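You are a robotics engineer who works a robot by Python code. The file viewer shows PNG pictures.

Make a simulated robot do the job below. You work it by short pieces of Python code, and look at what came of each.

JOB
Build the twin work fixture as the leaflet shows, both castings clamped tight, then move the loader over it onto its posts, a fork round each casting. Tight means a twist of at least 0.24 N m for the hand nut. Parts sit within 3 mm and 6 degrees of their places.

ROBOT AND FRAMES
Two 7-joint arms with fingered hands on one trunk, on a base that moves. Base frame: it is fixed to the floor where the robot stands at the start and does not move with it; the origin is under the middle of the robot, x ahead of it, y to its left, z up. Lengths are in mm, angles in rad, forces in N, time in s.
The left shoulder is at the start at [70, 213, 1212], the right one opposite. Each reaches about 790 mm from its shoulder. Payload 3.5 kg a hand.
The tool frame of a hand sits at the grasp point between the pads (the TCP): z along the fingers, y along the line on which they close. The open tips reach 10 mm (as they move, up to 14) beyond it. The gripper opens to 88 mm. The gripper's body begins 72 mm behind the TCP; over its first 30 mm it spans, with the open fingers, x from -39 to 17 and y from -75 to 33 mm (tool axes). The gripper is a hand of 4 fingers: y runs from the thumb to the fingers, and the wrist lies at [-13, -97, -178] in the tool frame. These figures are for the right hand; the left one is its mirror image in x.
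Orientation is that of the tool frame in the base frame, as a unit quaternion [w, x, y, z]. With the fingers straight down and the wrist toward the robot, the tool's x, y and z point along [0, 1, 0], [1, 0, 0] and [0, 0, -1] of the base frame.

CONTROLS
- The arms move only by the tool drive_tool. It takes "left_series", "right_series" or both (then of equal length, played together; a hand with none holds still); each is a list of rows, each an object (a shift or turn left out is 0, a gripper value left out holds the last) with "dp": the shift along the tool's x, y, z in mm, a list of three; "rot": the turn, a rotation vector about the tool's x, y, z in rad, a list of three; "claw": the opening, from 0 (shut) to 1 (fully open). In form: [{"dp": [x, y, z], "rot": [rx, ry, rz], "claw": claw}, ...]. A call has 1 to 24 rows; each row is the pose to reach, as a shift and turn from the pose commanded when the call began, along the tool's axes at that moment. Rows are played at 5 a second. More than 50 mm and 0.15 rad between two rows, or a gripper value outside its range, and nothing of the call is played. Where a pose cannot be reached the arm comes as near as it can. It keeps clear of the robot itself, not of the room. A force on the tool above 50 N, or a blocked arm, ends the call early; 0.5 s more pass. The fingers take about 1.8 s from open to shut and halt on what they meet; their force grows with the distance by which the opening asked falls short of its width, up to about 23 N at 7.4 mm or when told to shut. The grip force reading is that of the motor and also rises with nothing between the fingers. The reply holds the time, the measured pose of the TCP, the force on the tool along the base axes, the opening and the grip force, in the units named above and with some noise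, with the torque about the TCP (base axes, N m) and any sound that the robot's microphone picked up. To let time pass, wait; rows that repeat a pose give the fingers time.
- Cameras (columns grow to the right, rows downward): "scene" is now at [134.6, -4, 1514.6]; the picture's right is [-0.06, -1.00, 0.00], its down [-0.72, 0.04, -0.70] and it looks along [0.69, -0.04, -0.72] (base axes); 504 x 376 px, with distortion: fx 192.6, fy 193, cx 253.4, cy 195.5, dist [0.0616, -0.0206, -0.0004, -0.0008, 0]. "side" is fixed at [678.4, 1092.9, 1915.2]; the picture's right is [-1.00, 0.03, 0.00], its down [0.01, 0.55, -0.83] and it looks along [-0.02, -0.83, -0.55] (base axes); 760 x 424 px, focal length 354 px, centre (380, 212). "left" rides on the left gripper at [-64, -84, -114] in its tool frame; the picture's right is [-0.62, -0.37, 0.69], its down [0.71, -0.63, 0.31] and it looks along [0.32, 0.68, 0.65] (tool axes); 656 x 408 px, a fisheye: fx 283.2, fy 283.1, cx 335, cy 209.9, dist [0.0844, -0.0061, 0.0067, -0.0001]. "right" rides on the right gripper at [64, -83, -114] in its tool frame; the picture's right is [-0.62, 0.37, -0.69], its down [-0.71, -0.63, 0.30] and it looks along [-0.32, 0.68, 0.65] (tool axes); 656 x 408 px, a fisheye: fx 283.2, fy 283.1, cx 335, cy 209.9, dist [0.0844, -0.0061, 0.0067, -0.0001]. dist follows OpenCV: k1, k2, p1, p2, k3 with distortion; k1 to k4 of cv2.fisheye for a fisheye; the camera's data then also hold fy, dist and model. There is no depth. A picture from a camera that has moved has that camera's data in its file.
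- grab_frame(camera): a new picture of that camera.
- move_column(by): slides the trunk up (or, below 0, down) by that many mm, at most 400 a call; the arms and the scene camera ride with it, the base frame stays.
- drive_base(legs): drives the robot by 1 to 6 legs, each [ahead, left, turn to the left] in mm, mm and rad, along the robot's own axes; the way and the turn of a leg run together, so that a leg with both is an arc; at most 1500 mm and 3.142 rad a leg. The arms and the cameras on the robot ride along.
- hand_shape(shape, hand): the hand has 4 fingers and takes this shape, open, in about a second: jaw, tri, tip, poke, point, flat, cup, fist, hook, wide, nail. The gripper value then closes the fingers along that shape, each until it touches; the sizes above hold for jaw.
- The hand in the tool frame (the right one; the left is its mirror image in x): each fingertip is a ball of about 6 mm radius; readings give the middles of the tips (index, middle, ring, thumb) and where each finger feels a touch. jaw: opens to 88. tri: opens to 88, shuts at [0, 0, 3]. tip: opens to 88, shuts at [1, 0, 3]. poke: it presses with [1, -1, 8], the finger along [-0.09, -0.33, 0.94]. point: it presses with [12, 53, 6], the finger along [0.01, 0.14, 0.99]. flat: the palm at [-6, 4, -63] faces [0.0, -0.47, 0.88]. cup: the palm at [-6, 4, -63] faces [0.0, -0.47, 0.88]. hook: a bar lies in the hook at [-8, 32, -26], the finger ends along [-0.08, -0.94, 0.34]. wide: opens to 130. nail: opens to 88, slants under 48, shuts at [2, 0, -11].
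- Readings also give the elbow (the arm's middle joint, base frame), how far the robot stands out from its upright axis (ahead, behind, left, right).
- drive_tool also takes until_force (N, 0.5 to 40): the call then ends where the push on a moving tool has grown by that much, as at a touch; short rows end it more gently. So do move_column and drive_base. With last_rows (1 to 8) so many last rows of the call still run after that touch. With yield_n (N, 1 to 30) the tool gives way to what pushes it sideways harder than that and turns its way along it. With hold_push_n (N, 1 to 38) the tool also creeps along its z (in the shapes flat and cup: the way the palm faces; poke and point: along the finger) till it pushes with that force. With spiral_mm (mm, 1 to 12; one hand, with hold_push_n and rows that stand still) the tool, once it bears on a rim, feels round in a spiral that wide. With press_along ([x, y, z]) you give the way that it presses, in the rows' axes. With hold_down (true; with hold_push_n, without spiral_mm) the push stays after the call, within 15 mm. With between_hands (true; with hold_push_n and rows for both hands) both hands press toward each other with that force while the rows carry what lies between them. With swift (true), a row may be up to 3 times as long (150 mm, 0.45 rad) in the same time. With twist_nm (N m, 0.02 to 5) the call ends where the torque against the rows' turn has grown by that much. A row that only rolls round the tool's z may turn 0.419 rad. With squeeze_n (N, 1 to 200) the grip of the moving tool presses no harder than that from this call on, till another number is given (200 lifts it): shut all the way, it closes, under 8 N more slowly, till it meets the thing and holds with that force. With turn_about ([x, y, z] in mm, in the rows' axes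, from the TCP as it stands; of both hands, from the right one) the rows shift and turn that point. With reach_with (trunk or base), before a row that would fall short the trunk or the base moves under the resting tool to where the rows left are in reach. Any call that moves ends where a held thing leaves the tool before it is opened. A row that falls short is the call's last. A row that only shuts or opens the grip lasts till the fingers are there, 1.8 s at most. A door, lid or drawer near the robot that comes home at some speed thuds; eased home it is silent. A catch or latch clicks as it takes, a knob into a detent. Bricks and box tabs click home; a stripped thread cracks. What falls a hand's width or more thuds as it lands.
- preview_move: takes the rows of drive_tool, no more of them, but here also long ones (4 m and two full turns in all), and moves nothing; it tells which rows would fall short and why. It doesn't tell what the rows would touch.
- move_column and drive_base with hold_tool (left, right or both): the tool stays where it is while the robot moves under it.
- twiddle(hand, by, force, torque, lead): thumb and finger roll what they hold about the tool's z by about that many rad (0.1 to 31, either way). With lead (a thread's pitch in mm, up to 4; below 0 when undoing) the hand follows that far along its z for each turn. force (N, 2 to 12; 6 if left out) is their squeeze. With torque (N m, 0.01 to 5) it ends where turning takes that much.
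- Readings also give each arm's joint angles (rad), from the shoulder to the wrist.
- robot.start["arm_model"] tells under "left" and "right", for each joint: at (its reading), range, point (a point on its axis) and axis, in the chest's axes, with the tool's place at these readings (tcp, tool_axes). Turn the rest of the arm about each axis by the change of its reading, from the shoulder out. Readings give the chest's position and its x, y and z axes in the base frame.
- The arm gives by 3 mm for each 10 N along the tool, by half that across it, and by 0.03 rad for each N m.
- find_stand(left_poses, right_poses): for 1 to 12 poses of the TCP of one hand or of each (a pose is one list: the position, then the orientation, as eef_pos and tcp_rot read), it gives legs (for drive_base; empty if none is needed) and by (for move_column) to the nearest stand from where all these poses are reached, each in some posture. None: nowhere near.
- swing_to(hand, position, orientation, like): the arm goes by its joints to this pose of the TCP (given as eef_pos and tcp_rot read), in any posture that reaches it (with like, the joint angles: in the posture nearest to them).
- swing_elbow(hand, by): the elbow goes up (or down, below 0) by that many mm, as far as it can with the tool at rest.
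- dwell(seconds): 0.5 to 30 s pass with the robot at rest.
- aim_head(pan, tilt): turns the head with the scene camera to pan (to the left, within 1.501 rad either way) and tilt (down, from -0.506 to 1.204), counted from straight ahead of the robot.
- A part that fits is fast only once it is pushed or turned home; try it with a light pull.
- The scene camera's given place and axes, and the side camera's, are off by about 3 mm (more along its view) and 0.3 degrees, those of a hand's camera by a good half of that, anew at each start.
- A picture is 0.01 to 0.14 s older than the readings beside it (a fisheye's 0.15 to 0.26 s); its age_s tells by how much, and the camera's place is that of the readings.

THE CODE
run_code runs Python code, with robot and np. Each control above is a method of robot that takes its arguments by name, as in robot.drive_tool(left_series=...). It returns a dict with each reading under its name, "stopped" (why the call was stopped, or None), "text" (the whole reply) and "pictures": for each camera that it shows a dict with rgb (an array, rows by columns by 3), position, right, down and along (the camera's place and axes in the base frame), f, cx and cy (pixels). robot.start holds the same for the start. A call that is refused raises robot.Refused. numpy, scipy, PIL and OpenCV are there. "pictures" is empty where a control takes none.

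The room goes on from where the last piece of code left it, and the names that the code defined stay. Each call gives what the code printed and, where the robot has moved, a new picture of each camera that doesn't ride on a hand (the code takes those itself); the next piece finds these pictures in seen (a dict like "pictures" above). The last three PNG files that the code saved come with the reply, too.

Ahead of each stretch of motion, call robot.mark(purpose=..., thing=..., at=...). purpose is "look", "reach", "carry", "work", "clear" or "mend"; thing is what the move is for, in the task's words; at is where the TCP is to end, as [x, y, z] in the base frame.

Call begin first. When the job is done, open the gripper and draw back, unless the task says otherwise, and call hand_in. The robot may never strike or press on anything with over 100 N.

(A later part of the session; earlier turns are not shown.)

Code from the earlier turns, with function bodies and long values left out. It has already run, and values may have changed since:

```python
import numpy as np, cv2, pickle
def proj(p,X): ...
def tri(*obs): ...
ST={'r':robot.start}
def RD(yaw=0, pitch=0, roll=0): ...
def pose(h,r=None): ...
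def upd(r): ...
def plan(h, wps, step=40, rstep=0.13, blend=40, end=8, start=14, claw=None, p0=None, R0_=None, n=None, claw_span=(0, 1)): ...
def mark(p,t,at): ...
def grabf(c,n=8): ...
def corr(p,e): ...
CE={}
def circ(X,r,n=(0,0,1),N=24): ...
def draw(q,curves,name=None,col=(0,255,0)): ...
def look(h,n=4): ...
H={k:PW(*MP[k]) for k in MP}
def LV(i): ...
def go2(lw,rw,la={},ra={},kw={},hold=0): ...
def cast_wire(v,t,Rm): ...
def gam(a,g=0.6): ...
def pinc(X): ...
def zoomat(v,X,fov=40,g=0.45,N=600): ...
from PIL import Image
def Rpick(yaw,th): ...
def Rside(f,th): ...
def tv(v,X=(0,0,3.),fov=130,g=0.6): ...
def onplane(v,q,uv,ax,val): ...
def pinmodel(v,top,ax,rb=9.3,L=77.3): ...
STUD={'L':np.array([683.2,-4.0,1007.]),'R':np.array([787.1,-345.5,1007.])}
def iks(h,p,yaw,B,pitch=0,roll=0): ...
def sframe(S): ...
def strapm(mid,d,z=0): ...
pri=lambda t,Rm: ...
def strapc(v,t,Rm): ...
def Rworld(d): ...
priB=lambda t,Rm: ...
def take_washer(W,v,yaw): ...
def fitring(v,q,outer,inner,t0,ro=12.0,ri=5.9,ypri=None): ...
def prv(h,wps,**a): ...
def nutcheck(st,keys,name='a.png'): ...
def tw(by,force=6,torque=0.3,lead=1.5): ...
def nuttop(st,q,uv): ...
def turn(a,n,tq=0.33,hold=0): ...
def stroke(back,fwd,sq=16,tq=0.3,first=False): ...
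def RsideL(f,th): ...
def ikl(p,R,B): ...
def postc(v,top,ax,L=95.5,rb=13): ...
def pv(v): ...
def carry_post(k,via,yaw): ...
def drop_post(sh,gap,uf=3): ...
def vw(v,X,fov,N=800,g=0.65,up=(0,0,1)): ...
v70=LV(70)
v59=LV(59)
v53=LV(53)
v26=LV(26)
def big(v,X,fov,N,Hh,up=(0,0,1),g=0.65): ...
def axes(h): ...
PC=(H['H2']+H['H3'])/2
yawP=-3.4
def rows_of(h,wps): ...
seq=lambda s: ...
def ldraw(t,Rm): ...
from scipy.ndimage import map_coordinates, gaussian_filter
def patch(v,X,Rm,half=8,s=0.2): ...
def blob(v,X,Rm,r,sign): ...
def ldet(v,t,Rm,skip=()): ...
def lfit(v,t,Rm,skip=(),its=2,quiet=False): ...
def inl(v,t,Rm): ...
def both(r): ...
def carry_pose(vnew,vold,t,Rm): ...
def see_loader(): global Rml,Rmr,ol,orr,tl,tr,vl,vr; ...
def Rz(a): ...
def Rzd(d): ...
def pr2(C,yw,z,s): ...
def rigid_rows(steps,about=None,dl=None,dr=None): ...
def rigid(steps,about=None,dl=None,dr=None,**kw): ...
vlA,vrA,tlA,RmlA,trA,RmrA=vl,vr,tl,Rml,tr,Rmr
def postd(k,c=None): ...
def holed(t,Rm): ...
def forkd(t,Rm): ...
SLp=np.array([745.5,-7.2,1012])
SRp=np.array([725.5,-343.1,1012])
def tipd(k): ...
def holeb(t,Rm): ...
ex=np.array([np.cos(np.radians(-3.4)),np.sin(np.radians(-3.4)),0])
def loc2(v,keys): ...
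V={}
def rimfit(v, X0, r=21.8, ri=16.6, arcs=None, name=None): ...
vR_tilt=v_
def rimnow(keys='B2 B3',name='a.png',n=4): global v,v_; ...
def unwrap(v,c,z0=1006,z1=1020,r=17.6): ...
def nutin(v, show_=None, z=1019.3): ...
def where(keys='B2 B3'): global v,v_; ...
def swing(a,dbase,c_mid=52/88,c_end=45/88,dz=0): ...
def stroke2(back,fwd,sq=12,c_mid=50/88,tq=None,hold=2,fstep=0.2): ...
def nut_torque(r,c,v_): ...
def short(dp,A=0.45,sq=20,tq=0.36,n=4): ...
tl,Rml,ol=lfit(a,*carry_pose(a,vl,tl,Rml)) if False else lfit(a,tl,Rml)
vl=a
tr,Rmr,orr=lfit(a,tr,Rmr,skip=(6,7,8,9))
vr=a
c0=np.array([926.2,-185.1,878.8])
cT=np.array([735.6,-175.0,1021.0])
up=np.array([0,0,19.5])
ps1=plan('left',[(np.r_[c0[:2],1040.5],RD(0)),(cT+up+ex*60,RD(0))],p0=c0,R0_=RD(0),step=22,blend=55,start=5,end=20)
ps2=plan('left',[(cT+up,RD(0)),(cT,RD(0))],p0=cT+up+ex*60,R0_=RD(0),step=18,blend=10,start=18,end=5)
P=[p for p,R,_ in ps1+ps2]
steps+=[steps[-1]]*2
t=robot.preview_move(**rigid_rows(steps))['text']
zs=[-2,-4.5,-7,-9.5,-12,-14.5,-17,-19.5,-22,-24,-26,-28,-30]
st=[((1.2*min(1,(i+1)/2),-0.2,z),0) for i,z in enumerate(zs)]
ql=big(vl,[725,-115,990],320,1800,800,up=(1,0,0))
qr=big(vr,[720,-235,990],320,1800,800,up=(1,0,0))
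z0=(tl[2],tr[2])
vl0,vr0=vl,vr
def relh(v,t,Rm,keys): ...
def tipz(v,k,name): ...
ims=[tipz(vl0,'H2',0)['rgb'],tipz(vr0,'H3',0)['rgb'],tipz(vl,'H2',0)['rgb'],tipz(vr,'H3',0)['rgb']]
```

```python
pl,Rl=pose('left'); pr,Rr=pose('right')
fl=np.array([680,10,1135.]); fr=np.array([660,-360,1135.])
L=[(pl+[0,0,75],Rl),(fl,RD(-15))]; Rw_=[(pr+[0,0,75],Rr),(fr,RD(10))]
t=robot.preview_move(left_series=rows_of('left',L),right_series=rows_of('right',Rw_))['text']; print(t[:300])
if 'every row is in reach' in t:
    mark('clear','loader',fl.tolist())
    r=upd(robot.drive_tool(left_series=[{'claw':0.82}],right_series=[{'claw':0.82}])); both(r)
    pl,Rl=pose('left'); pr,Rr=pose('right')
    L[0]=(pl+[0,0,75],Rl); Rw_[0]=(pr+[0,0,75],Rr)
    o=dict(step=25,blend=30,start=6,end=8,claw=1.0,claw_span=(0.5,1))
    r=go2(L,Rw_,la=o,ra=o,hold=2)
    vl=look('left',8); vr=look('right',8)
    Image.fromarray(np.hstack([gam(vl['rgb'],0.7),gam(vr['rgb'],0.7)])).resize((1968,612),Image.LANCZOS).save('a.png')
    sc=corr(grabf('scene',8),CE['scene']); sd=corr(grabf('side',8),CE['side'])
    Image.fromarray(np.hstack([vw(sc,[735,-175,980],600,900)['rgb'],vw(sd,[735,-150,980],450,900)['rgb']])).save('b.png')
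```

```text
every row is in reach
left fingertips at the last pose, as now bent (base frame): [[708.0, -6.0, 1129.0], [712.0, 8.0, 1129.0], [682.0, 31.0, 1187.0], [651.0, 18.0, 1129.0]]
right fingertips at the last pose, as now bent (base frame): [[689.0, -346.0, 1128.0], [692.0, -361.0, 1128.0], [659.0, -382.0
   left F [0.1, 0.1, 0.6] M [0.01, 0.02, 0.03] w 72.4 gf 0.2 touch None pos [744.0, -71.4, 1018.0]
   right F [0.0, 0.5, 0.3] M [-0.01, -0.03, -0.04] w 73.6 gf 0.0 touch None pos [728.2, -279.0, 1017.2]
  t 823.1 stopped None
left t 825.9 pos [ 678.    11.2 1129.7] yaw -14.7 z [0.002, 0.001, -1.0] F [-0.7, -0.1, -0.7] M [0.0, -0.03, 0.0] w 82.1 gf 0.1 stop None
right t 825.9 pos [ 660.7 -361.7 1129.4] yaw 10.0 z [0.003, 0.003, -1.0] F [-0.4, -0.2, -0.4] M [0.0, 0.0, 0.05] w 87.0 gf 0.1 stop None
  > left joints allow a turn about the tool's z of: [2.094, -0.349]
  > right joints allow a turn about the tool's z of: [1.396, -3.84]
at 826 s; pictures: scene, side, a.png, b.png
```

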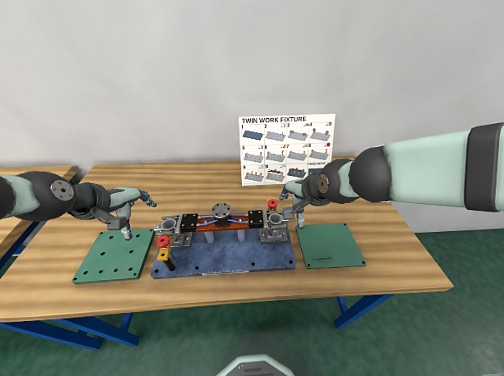

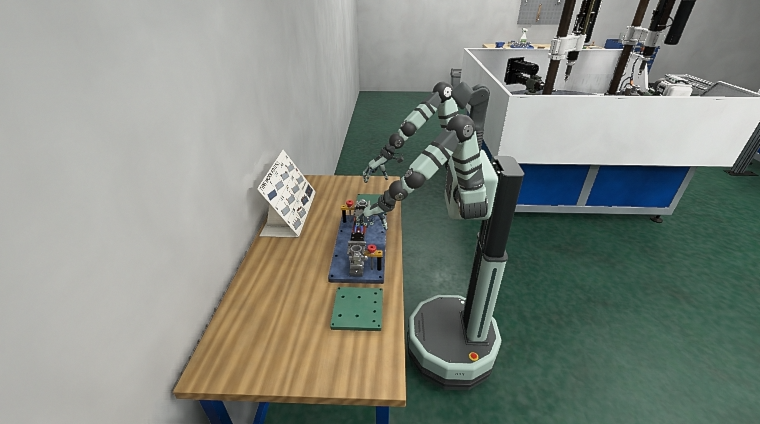

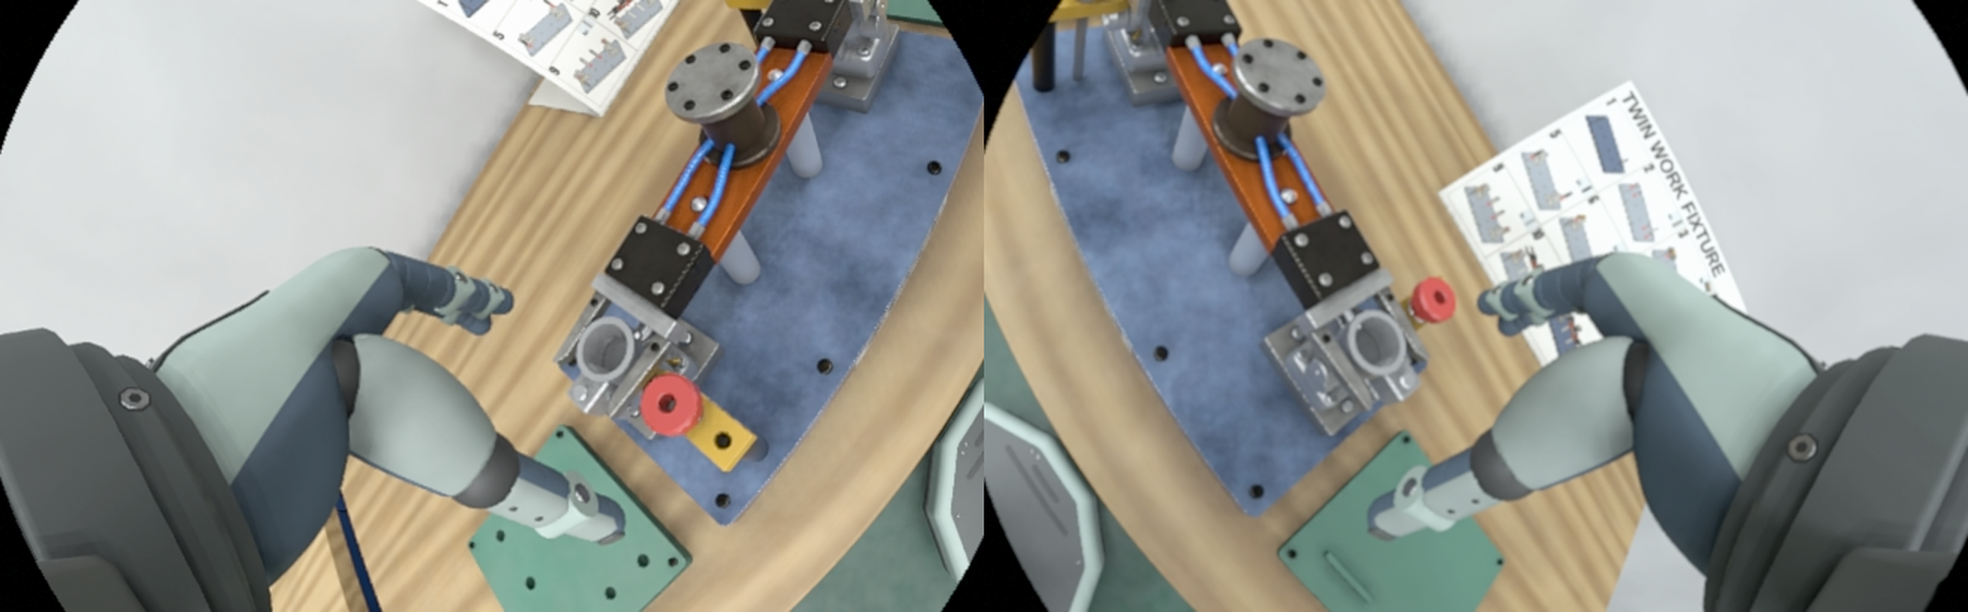

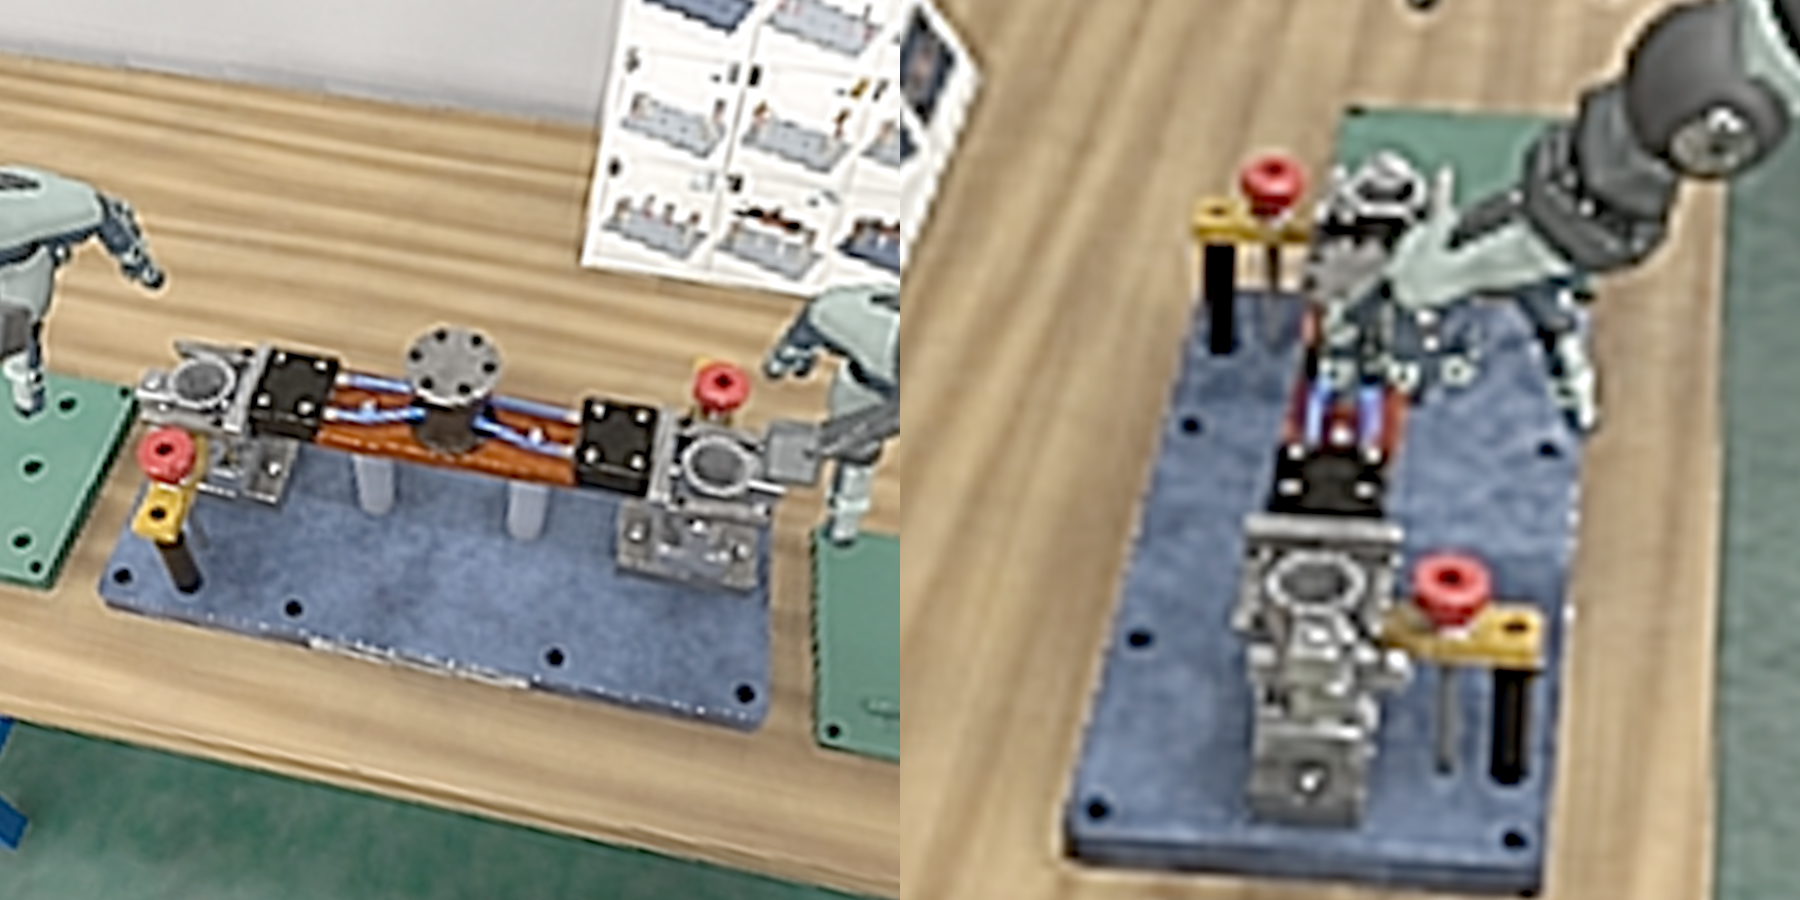

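```python
wl=loc2(vl,'F0 F1 F2'); wr=loc2(vr,'F1 F2 F3')
t1,R1,_=lfit(wl,np.array([735.5,-175.2,1000.]),Rzd(-3.4),its=3); t2,R2,_=lfit(wr,np.array([735.5,-175.2,1000.]),Rzd(-3.4),its=3)
print('plate centre',PC)
cL=rimfit(wl,np.r_[SLp[:2],1011]); cR=rimfit(wr,np.r_[SRp[:2],1011])
q1=vw(wl,[725,-50,990],260,1000,g=0.75); q2=vw(wr,[735,-300,990],260,1000,g=0.75)
bar=[circ(np.r_[SLp[:2],1011],21.8),circ(np.r_[SRp[:2],1011],21.8),circ(np.r_[STUD['L'][:2],1019.3],5.5),circ(np.r_[STUD['R'][:2],1019.3],5.5)]
Image.fromarray(np.hstack([draw(q1,bar+[circ(H['H2'],13),circ(H['H3'],13)]),draw(q2,bar+[circ(H['H2'],13),circ(H['H3'],13)])])).save('a.png')
# tips: now (with the loader) and from the earlier pair (shoulders in view)
QA=[vw(w,np.r_[H[k][:2],1008],44,500,g=0.9) for w in (vlA,vrA) for k in ('H2','H3')]
QB=[vw(w,np.r_[H[k][:2],1012],44,500,g=0.9) for w in (wl,wr) for k in ('H2','H3')]
Image.fromarray(np.vstack([np.hstack([q['rgb'] for q in QA]),np.hstack([q['rgb'] for q in QB])])).save('b.png')
```

```text
locate [ 1.55  0.1   1.37 -0.14 -1.22 -0.81] res mm [('F0', [-0.2, -0.1]), ('F1', [-0.1, -0.1]), ('F2', [0.2, 0.2])]
locate [ 0.02  0.08  0.24  0.01 -0.06 -0.52] res mm [('F0', [-0.0, -0.0]), ('F1', [-0.1, -0.0]), ('F2', [0.1, 0.1])]
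locate [ 0.02  0.31  1.25  0.86 -0.2   0.44] res mm [('F1', [0.0, -0.3]), ('F2', [0.0, 0.1]), ('F3', [-0.1, 0.1])]
locate [-0.04 -0.08  0.26  0.15 -0.01  0.19] res mm [('F1', [0.0, -0.1]), ('F2', [0.0, 0.1]), ('F3', [-0.0, -0.0])]
n 12 rms px 0.11 t [ 734.88 -175.29 1001.86] rot deg [-0.14  0.45 -3.61]
n 12 rms px 0.15 t [ 734.77 -175.47 1002.06] rot deg [ 0.02  0.64 -3.55]
plate centre [ 735.47 -175.16  902.12]
rim offset [0.25 0.5  0.  ]
rim offset [ 0.25 -0.75  0.  ]
at 826 s; pictures: a.png, b.png
```

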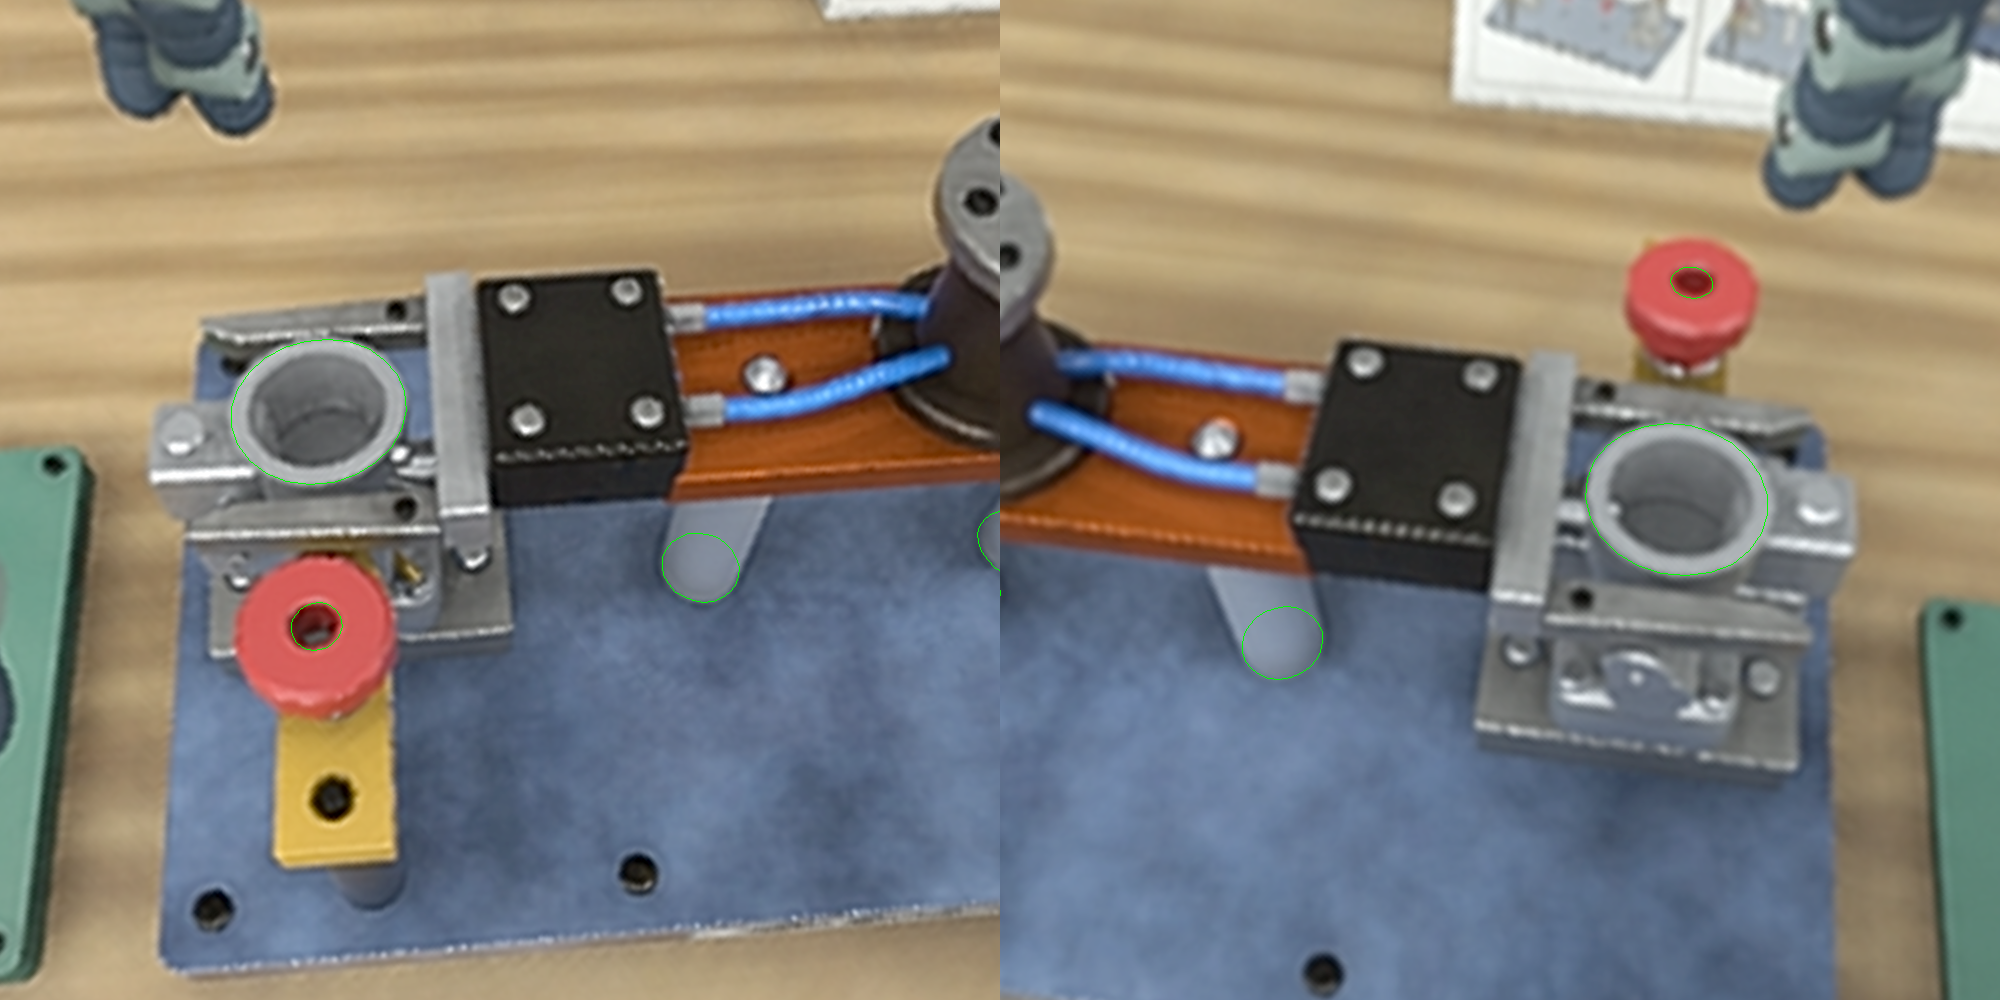

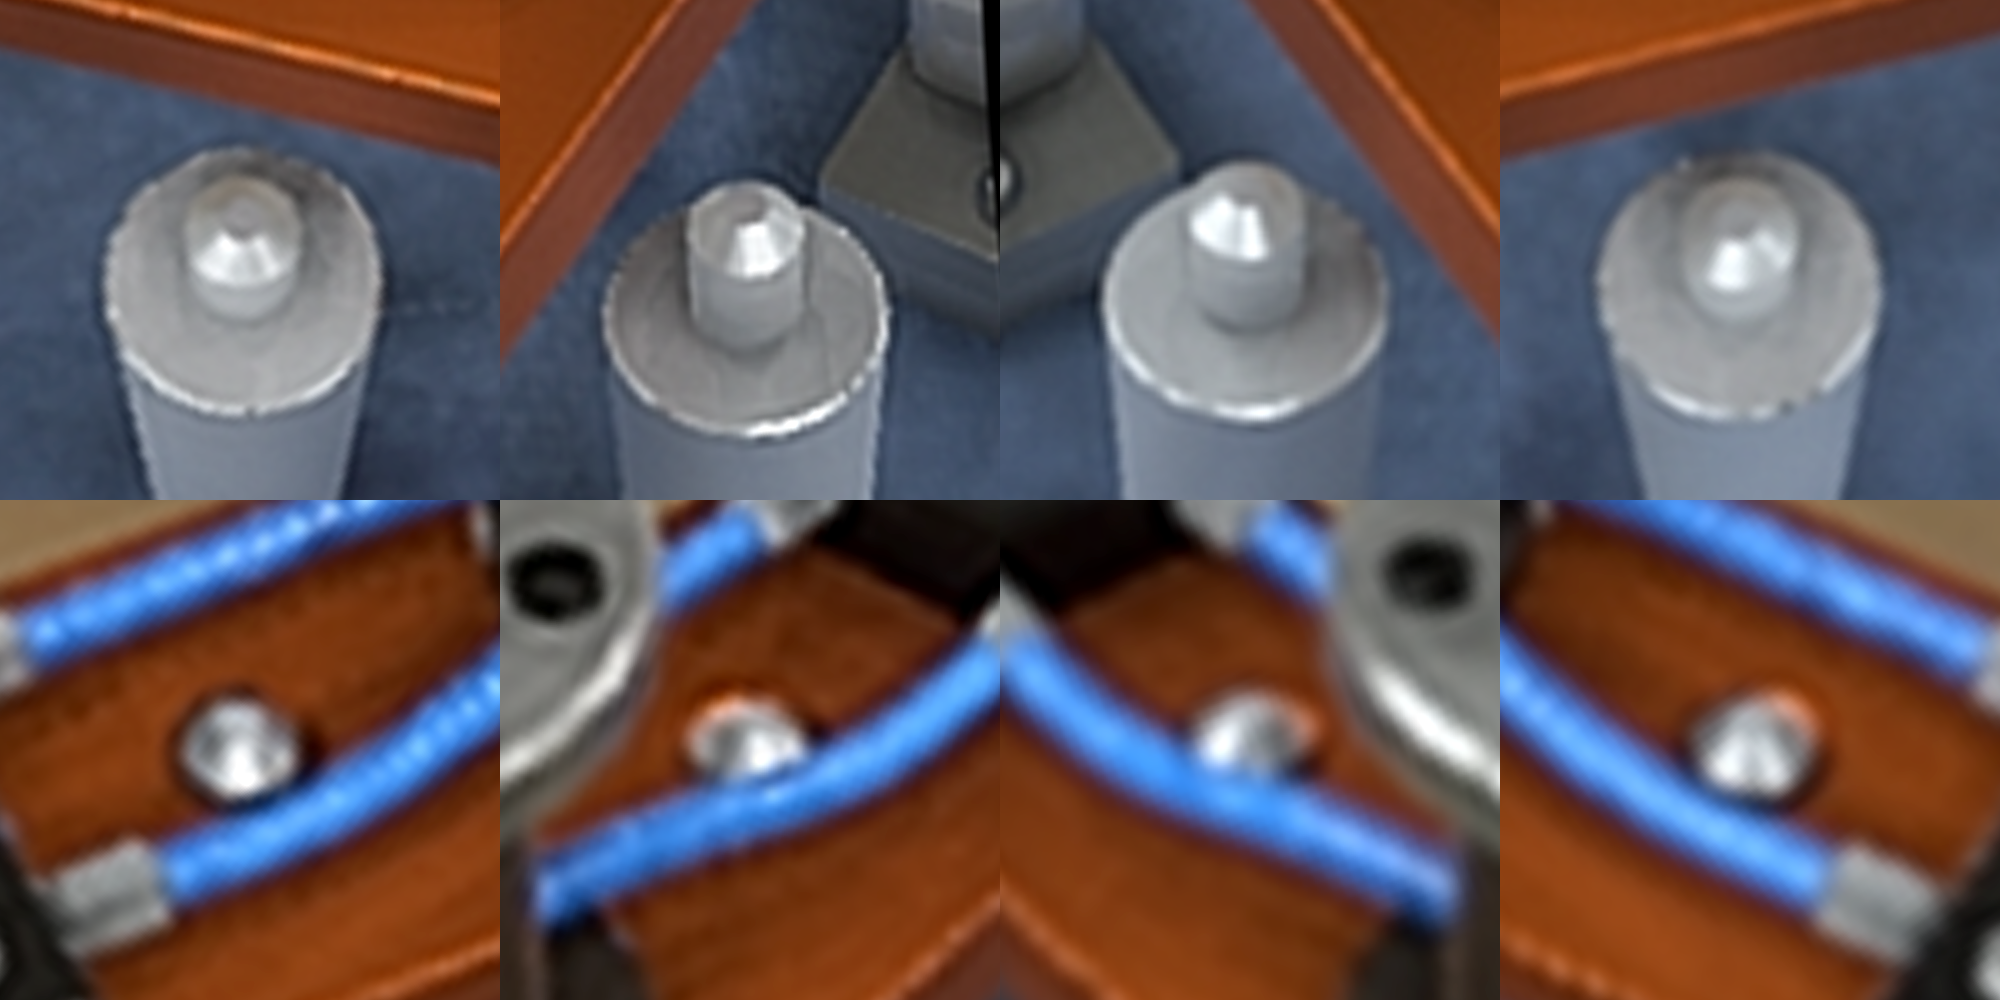

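```python
def edgefit(views,c0,r,zs,rng=1.5,arc=None):
    an=np.radians(np.arange(0,360,5)); U=np.c_[np.cos(an),np.sin(an),0*an]
    imgs=[gaussian_filter((w['f32'] if 'f32' in w else w['rgb'].astype(float)).mean(2),0.4) for w in views]
    def sc_(x):
        s=0
        for w,img in zip(views,imgs):
            f=lambda P: map_coordinates(img,proj(w,P)[:,::-1].T,order=1,mode='nearest')
            s+=np.sqrt(np.abs(f(x[:3]+U*(x[3]+0.5))-f(x[:3]+U*(x[3]-0.5)))).mean()
        return -s
    from scipy.optimize import minimize
    best=min((minimize(sc_,np.r_[c0[:2],z,r],method='Nelder-Mead',options=dict(xatol=0.02,fatol=1e-4,initial_simplex=np.r_[c0[:2],z,r]+np.vstack([np.zeros(4),np.diag([1,1,1.5,0.5])]))) for z in zs),key=lambda s:s.fun)
    return best.x
for nm,(a_,b_) in (('raw',(vlA,vrA)),('located',(loc2(vlA,'F1'),loc2(vrA,'F2')))):
    QA=[vw(w,np.r_[H[k][:2],1008],44,500,g=0.9) for w in (vlA,vrA) for k in ('H2','H3')]
    for k in ('H2','H3'): print(nm,k,'shoulder',edgefit((a_,b_),H[k],12.8,(996,999,1002)).round(2))
print('H2 shoulder',tri((QA[0],(243,280)),(QA[2],(245,298))),'cone base',tri((QA[0],(243,230)),(QA[2],(247,212))),'tip',tri((QA[0],(241,213)),(QA[2],(246,189))))
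print('H3 shoulder',tri((QA[1],(247,317)),(QA[3],(240,286))),'cone base',tri((QA[1],(247,229)),(QA[3],(241,235))),'tip',tri((QA[1],(247,208)),(QA[3],(238,220))))
print('now H2 cone base',tri((QB[0],(241,247)),(QB[2],(252,240))),' H3',tri((QB[1],(251,248)),(QB[3],(252,248))))
# other views of the posts, located
for w,nm in ((vR_tilt,'vR_tilt'),(V[178],'178')):
    pass
print('raw+located loader z on the bench:',)
w=loc2(LV(197),'B1 B2 B3 F2'); tb,Rb,_=lfit(w,np.array([925.5,-185,881.5]),Rzd(-2.8),its=3)
print('H3 shoulder from 197+178',edgefit((w,V[178]),H['H3'],12.8,(996,999,1002)).round(2))
q=vw(w,np.r_[H['H3'][:2],960],150,1000,g=0.85); q2=vw(V[178],np.r_[H['H3'][:2],960],150,1000,g=0.85)
cs=[circ(np.r_[H['H3'][:2],z],13) for z in (902.1,1002)]+[circ(np.r_[H['H3'][:2],1015],5)]
Image.fromarray(np.hstack([draw(q,cs),draw(q2,cs)])).save('a.png')
```

```text
locate [-0.39  0.15  0.09  0.12  0.29  0.04] res mm [('F1', [0.0, -0.0])]
locate [-0.02  0.01  0.    0.01  0.02  0.  ] res mm [('F1', [0.0, -0.0])]
locate [-0.2  -0.91  0.16 -0.59  0.17  0.07] res mm [('F2', [0.0, 0.1])]
locate [-0.01 -0.03  0.01 -0.02  0.01  0.  ] res mm [('F2', [0.0, 0.0])]
raw H2 shoulder [ 738.5  -120.02 1000.2    12.99]
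raw H3 shoulder [ 732.13 -228.69  999.62   13.07]
located H2 shoulder [ 738.98 -119.68  997.7    13.2 ]
located H3 shoulder [ 732.46 -229.91  997.36   13.3 ]
H2 shoulder (array([ 738.57, -119.95,  999.4 ]), [0.0, 0.0]) cone base (array([ 738.76, -119.97, 1013.08]), [0.0, 0.0]) tip (array([ 738.98, -119.72, 1016.22]), [0.1, 0.1])
H3 shoulder (array([ 732.16, -228.76,  998.56]), [0.1, 0.1]) cone base (array([ 732.23, -228.95, 1012.36]), [0.1, 0.1]) tip (array([ 732.26, -228.74, 1015.88]), [0.2, 0.2])
now H2 cone base (array([ 739.38, -119.99, 1012.27]), [0.1, 0.1])  H3 (array([ 732.27, -229.87, 1012.19]), [0.1, 0.1])
raw+located loader z on the bench:
locate [-0.15 -0.54  1.34  0.14  0.02 -1.22] res mm [('B1', [-0.2, -0.1]), ('B2', [0.1, 0.3]), ('B3', [-0.0, -0.0]), ('F2', [0.1, -0.1])]
locate [-0.03 -0.07  0.1   0.2   0.09 -0.29] res mm [('B1', [-0.1, -0.1]), ('B2', [0.1, 0.3]), ('B3', [-0.0, -0.1]), ('F2', [0.0, -0.0])]
n 12 rms px 0.16 t [ 925.55 -185.91  882.02] rot deg [-0.09  0.37 -2.68]
H3 shoulder from 197+178 [ 732.68 -229.    998.02   13.31]
at 826 s; pictures: a.png
```

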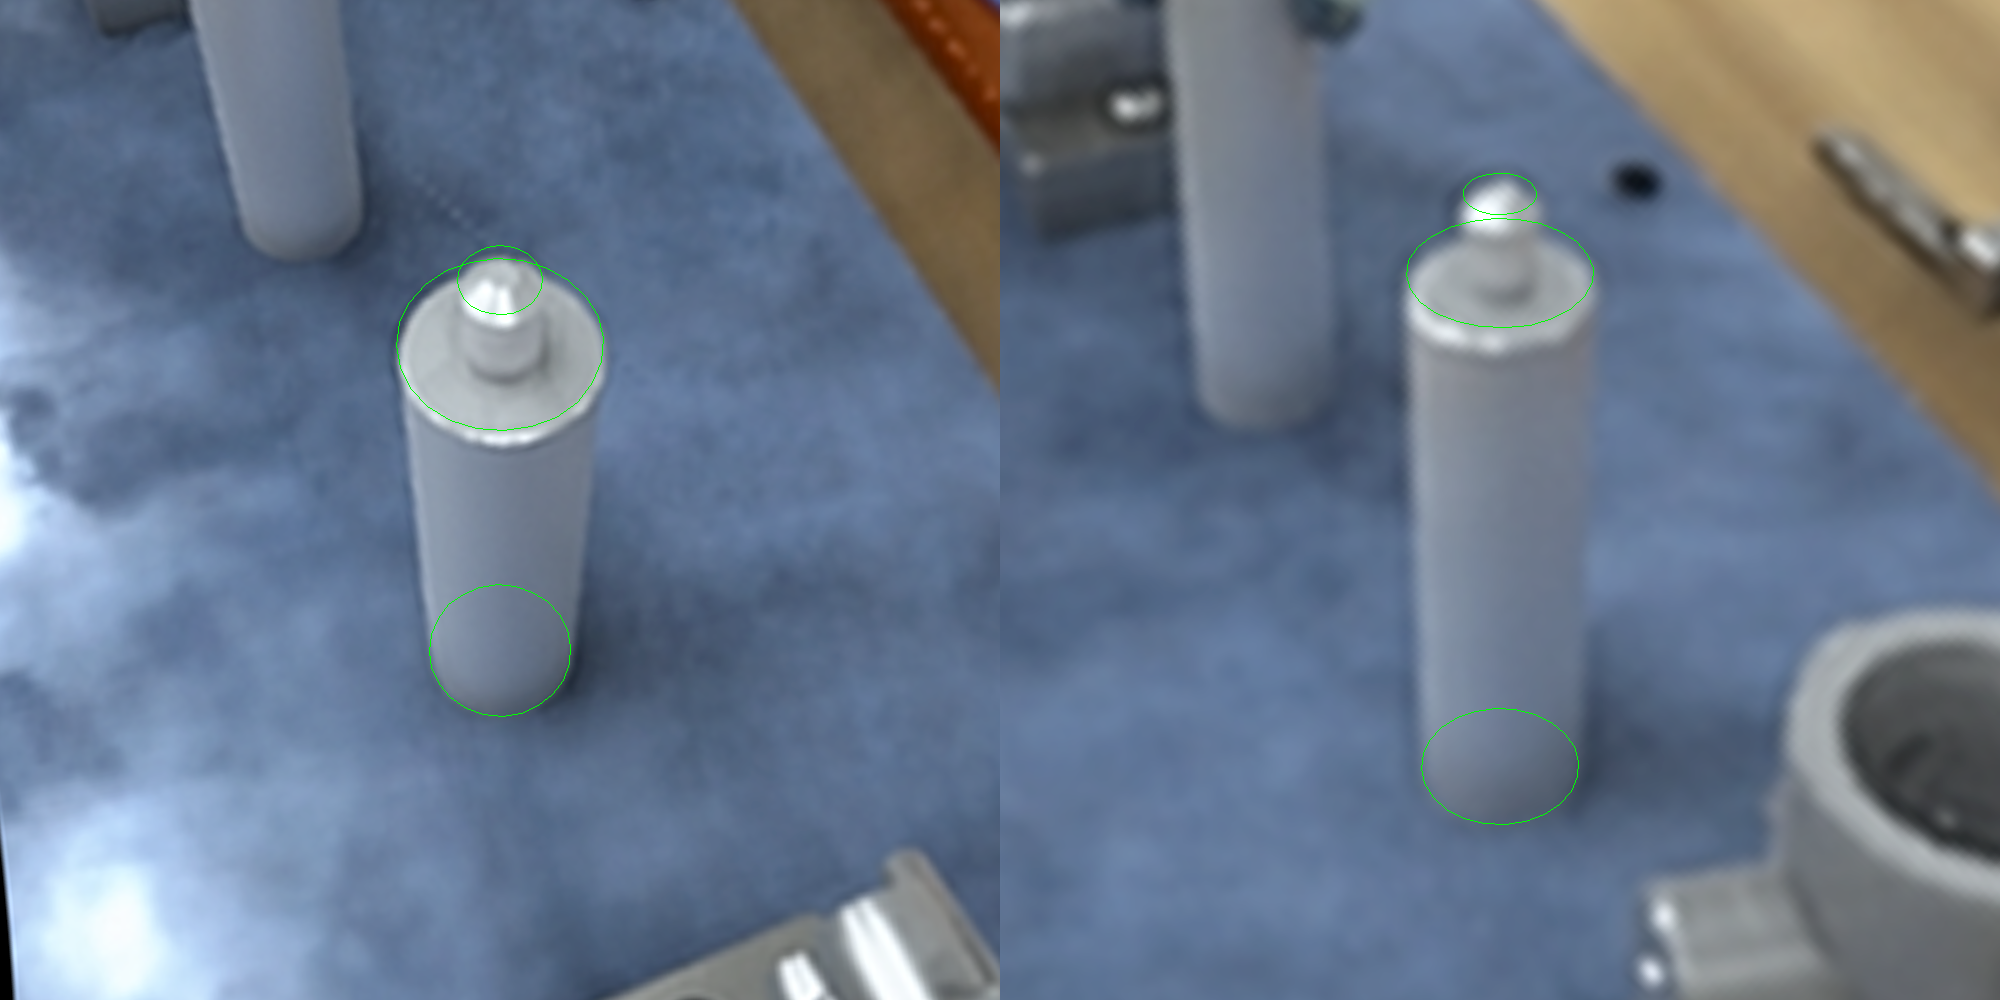

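```python
from scipy.ndimage import gaussian_filter as gf
def orth(w,z,x0,x1,y0,y1,s=0.5):
    X,Y=np.meshgrid(np.arange(x0,x1,s),np.arange(y0,y1,s),indexing='ij'); P=np.c_[X.ravel(),Y.ravel(),np.full(X.size,z)]
    uv=proj(w,P); img=(w['f32'] if 'f32' in w else w['rgb'].astype(float)).mean(2)
    o=map_coordinates(img,uv[:,::-1].T,order=1,mode='nearest').reshape(X.shape); return gf(o,2)-gf(o,14)
def sweep(a,b,box,zs):
    out=[]
    for z in zs:
        A=orth(a,z,*box)[10:-10,10:-10]; B_=orth(b,z,*box)[10:-10,10:-10]; out.append(np.corrcoef(A.ravel(),B_.ravel())[0,1])
    i=int(np.argmax(out)); return zs[i],round(out[i],2)
w197=w; 
w53=loc2(v53,'B2 B1'); 
print('v70 pos',v70['position'],'197',w197['position'],'53',w53['position'])
# beam corners with located cameras
qa=big(w197,[925,-240,892],130,1200,700,g=0.8)
cs=ldraw(tb,Rb)
Image.fromarray(np.vstack([qa['rgb'],draw(qa,cs)])).save('a.png')
qb=big(v59,[903,-273,890],130,1600,500,g=0.9); t59,R59,_=lfit(v59,np.array([931,-273.8,880.]),np.eye(3),skip=(8,9,12,13))
v57=LV(57); qc=big(v26,[903,-400,890],130,1600,500,g=0.9)
Image.fromarray(np.vstack([big(v59,[903,-200,890],70,1600,600,g=0.9)['rgb'],draw(big(v59,[903,-200,890],70,1600,600,g=0.9),ldraw(t59,R59)),qc['rgb']])).save('b.png')
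zs=np.arange(872,892,0.5)
print('plate',sweep(wl,wr,(650,700,-230,-110),np.arange(896,908,0.5)))
print('bench front',sweep(wl,wr,(585,625,-230,-130),zs))
print('bench behind 197/70',sweep(w197,v70,(975,1015,-240,-130),zs),sweep(w53,v70,(975,1015,-240,-130),zs))
print('plate 53/70',sweep(w53,v70,(815,835,-300,-240),np.arange(896,908,0.5)))
```

```text
locate [ 0.72  1.07  0.74  0.98 -0.89  0.17] res mm [('B2', [-0.0, -0.1]), ('B1', [-0.1, -0.1])]
locate [ 0.03  0.06  0.02  0.13 -0.04 -0.1 ] res mm [('B2', [0.0, -0.0]), ('B1', [-0.1, -0.0])]
v70 pos [ 852.58 -268.63 1236.56] 197 [ 684.52 -326.02 1160.48] 53 [ 636.97 -268.79 1172.36]
n 7 rms px 0.07 t [ 932.15 -272.86  879.36] rot deg [-0.03  0.43  0.32]
plate (np.float64(902.0), np.float64(0.97))
bench front (np.float64(879.5), np.float64(0.94))
bench behind 197/70 (np.float64(887.0), np.float64(0.14)) (np.float64(886.0), np.float64(0.51))
plate 53/70 (np.float64(901.5), np.float64(0.94))
at 826 s; pictures: a.png, b.png
```

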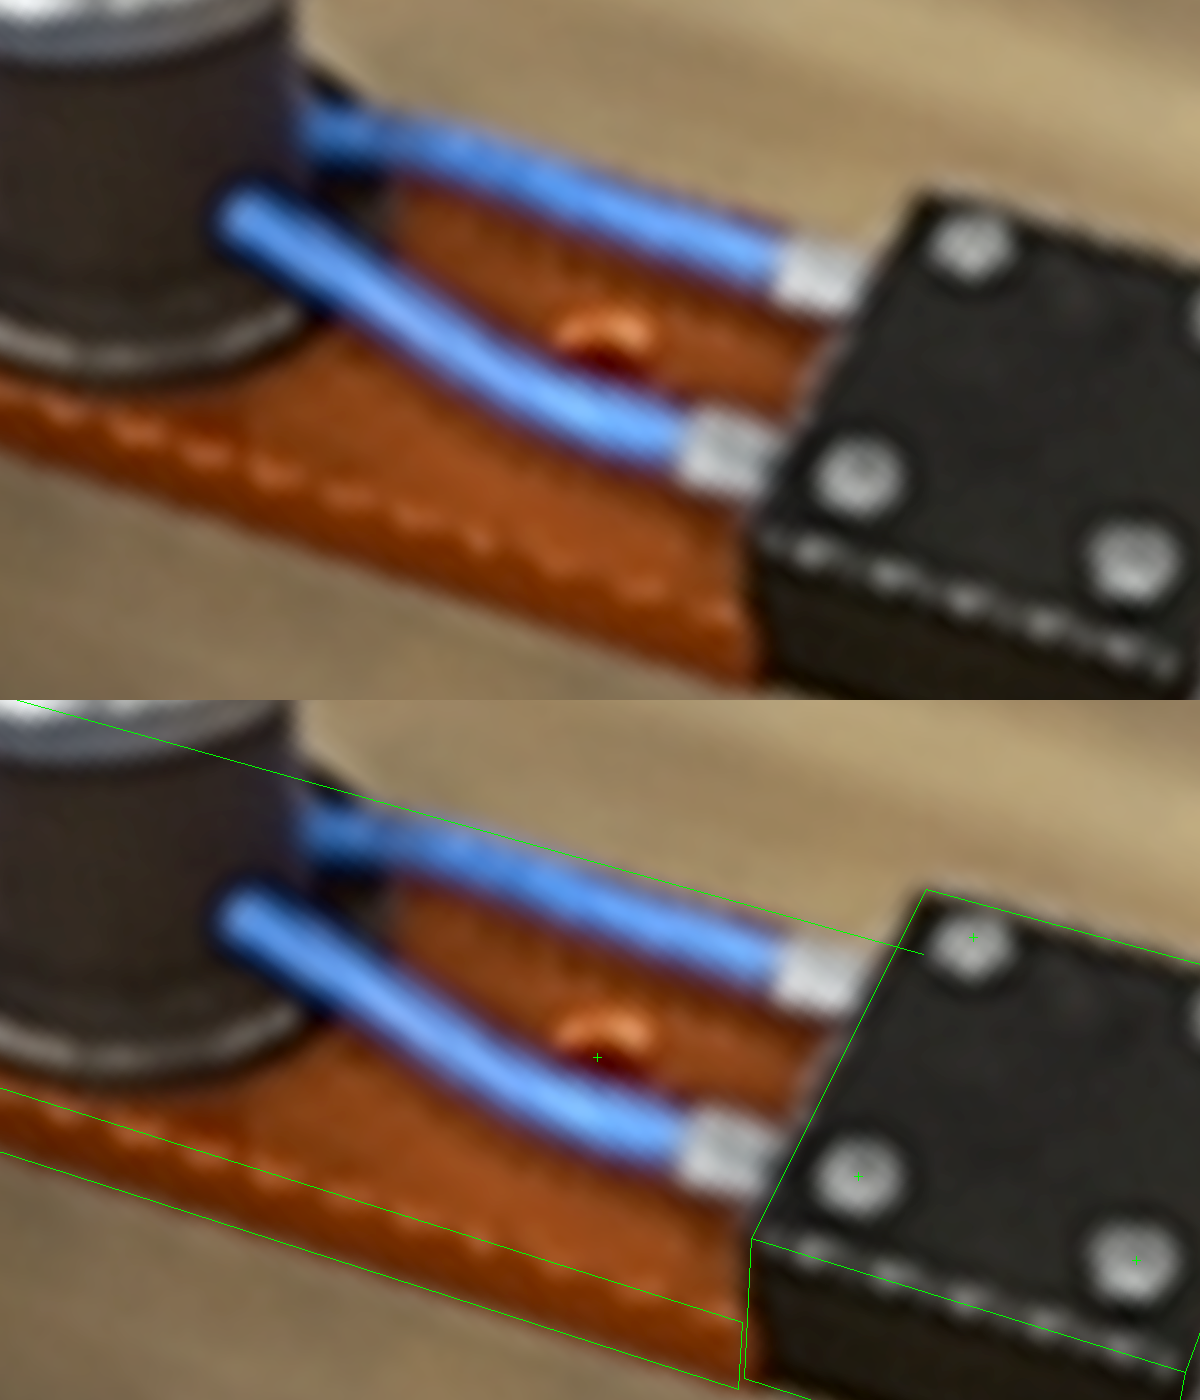

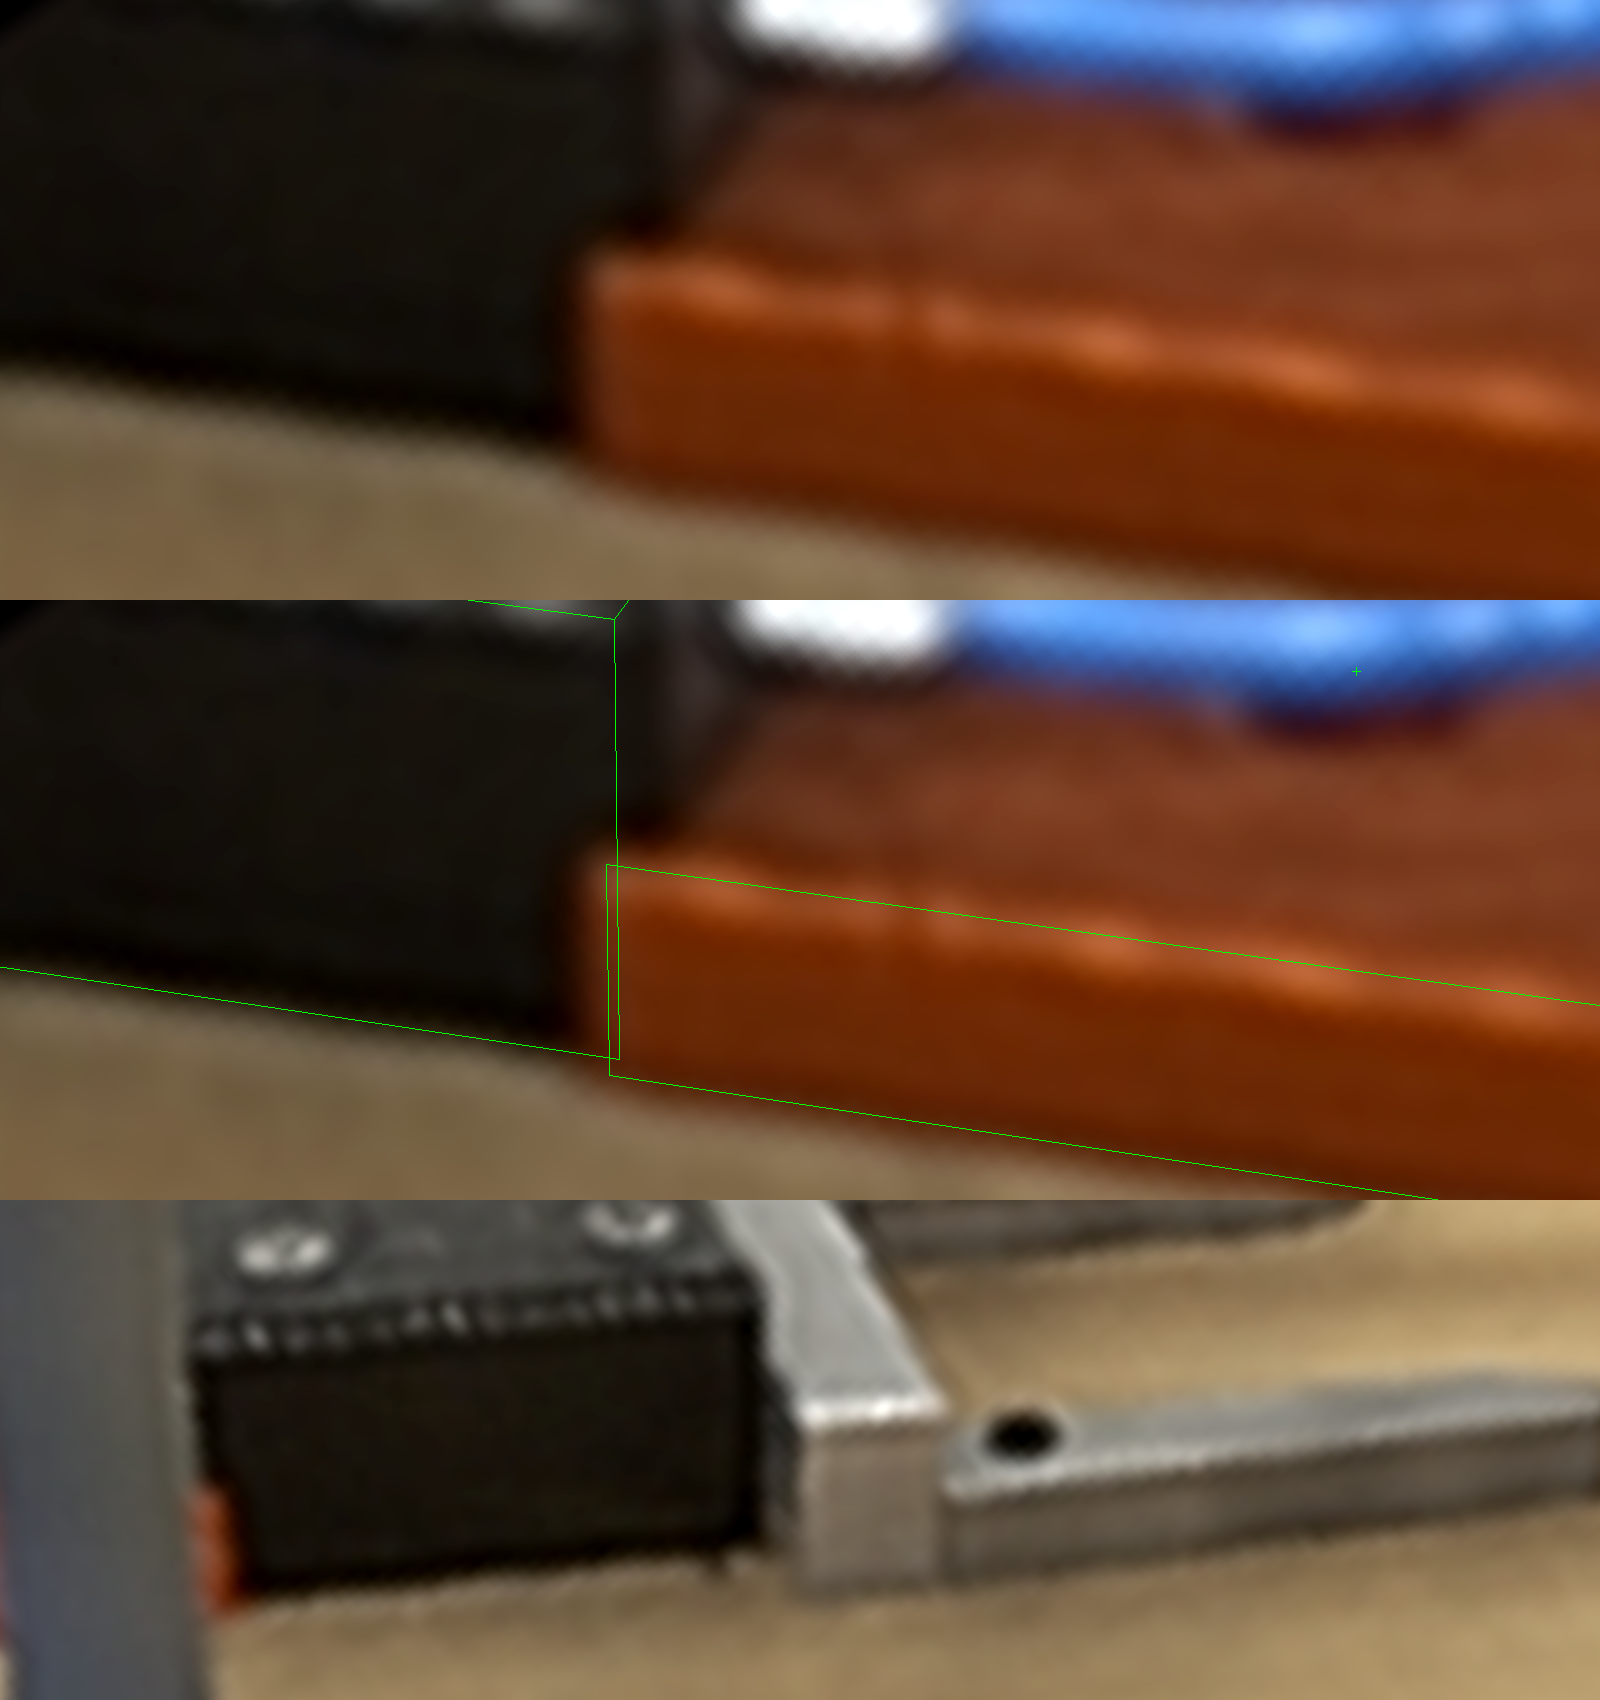

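```python
zs=np.arange(872,892,0.25)
for box in [(905,975,-170,-90),(905,975,-260,-170),(575,620,-200,-120)]:
    print(box,sweep(wl,wr,box,zs))
print('197 vs wl',sweep(w197,wl,(975,1020,-230,-120),zs),sweep(w197,wr,(975,1020,-230,-120),zs))
print('rise of the loader from bench to posts',round((t1[2]+t2[2])/2-tb[2],1))
print(ST['r']['text'][:900])
Image.fromarray(np.hstack([orth(wl,879.5,870,1000,-280,-60),orth(wr,879.5,870,1000,-280,-60)]).__mul__(12).__add__(128).clip(0,255).astype(np.uint8)).save('a.png')
```

```text
(905, 975, -170, -90) (np.float64(872.25), np.float64(0.94))
(905, 975, -260, -170) (np.float64(881.0), np.float64(0.99))
(575, 620, -200, -120) (np.float64(878.75), np.float64(0.94))
197 vs wl (np.float64(891.75), np.float64(0.1)) (np.float64(891.75), np.float64(0.1))
rise of the loader from bench to posts 119.9
clock: 825.9
left_eef_pos: [678.0, 11.2, 1129.7]
left_tcp_rot: [0.0, 0.792, 0.611, 0.001]
left_wrist_force: [-0.7, -0.1, -0.7]
left_mean force: [-0.08, 0.19, -0.03]
left_moment: [0.0, -0.03, 0.0]
left_grip_width: 82.1
left_finger_force: 0.1
left_shape: tri
left_fingertips: [[-8.4, 47.4, 3.3], [7.5, 49.3, 2.4], [19.9, -5.8, -47.3], [0.8, -50.4, 1.0]]
left_joint angles: [2.964, -0.093, -0.457, 2.258, -0.51, -0.154, -0.353]
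left_elbow: [384.3, -28.4, 1497.4]
right_eef_pos: [660.7, -361.7, 1129.4]
right_tcp_rot: [0.0, 0.643, 0.766, 0.002]
right_wrist_force: [-0.4, -0.2, -0.4]
right_mean force: [-0.52, 0.02, -0.03]
right_moment: [0.0, 0.0, 0.05]
right_grip_width: 87.0
right_finger_force: 0.1
right_shape: tri
right_fingertips: [[7.1, 48.5, 3.2], [-6.7, 50.6, 2.6], [-21.5, -6.2, -46.8], [0.2, -50.2, 0.7]]
right_joint angles: [2.944, 0.211, 0.414, 2.255, 0.302, -0.103, -0.084]
right_elbow: [360.
at 826 s; pictures: a.png
```

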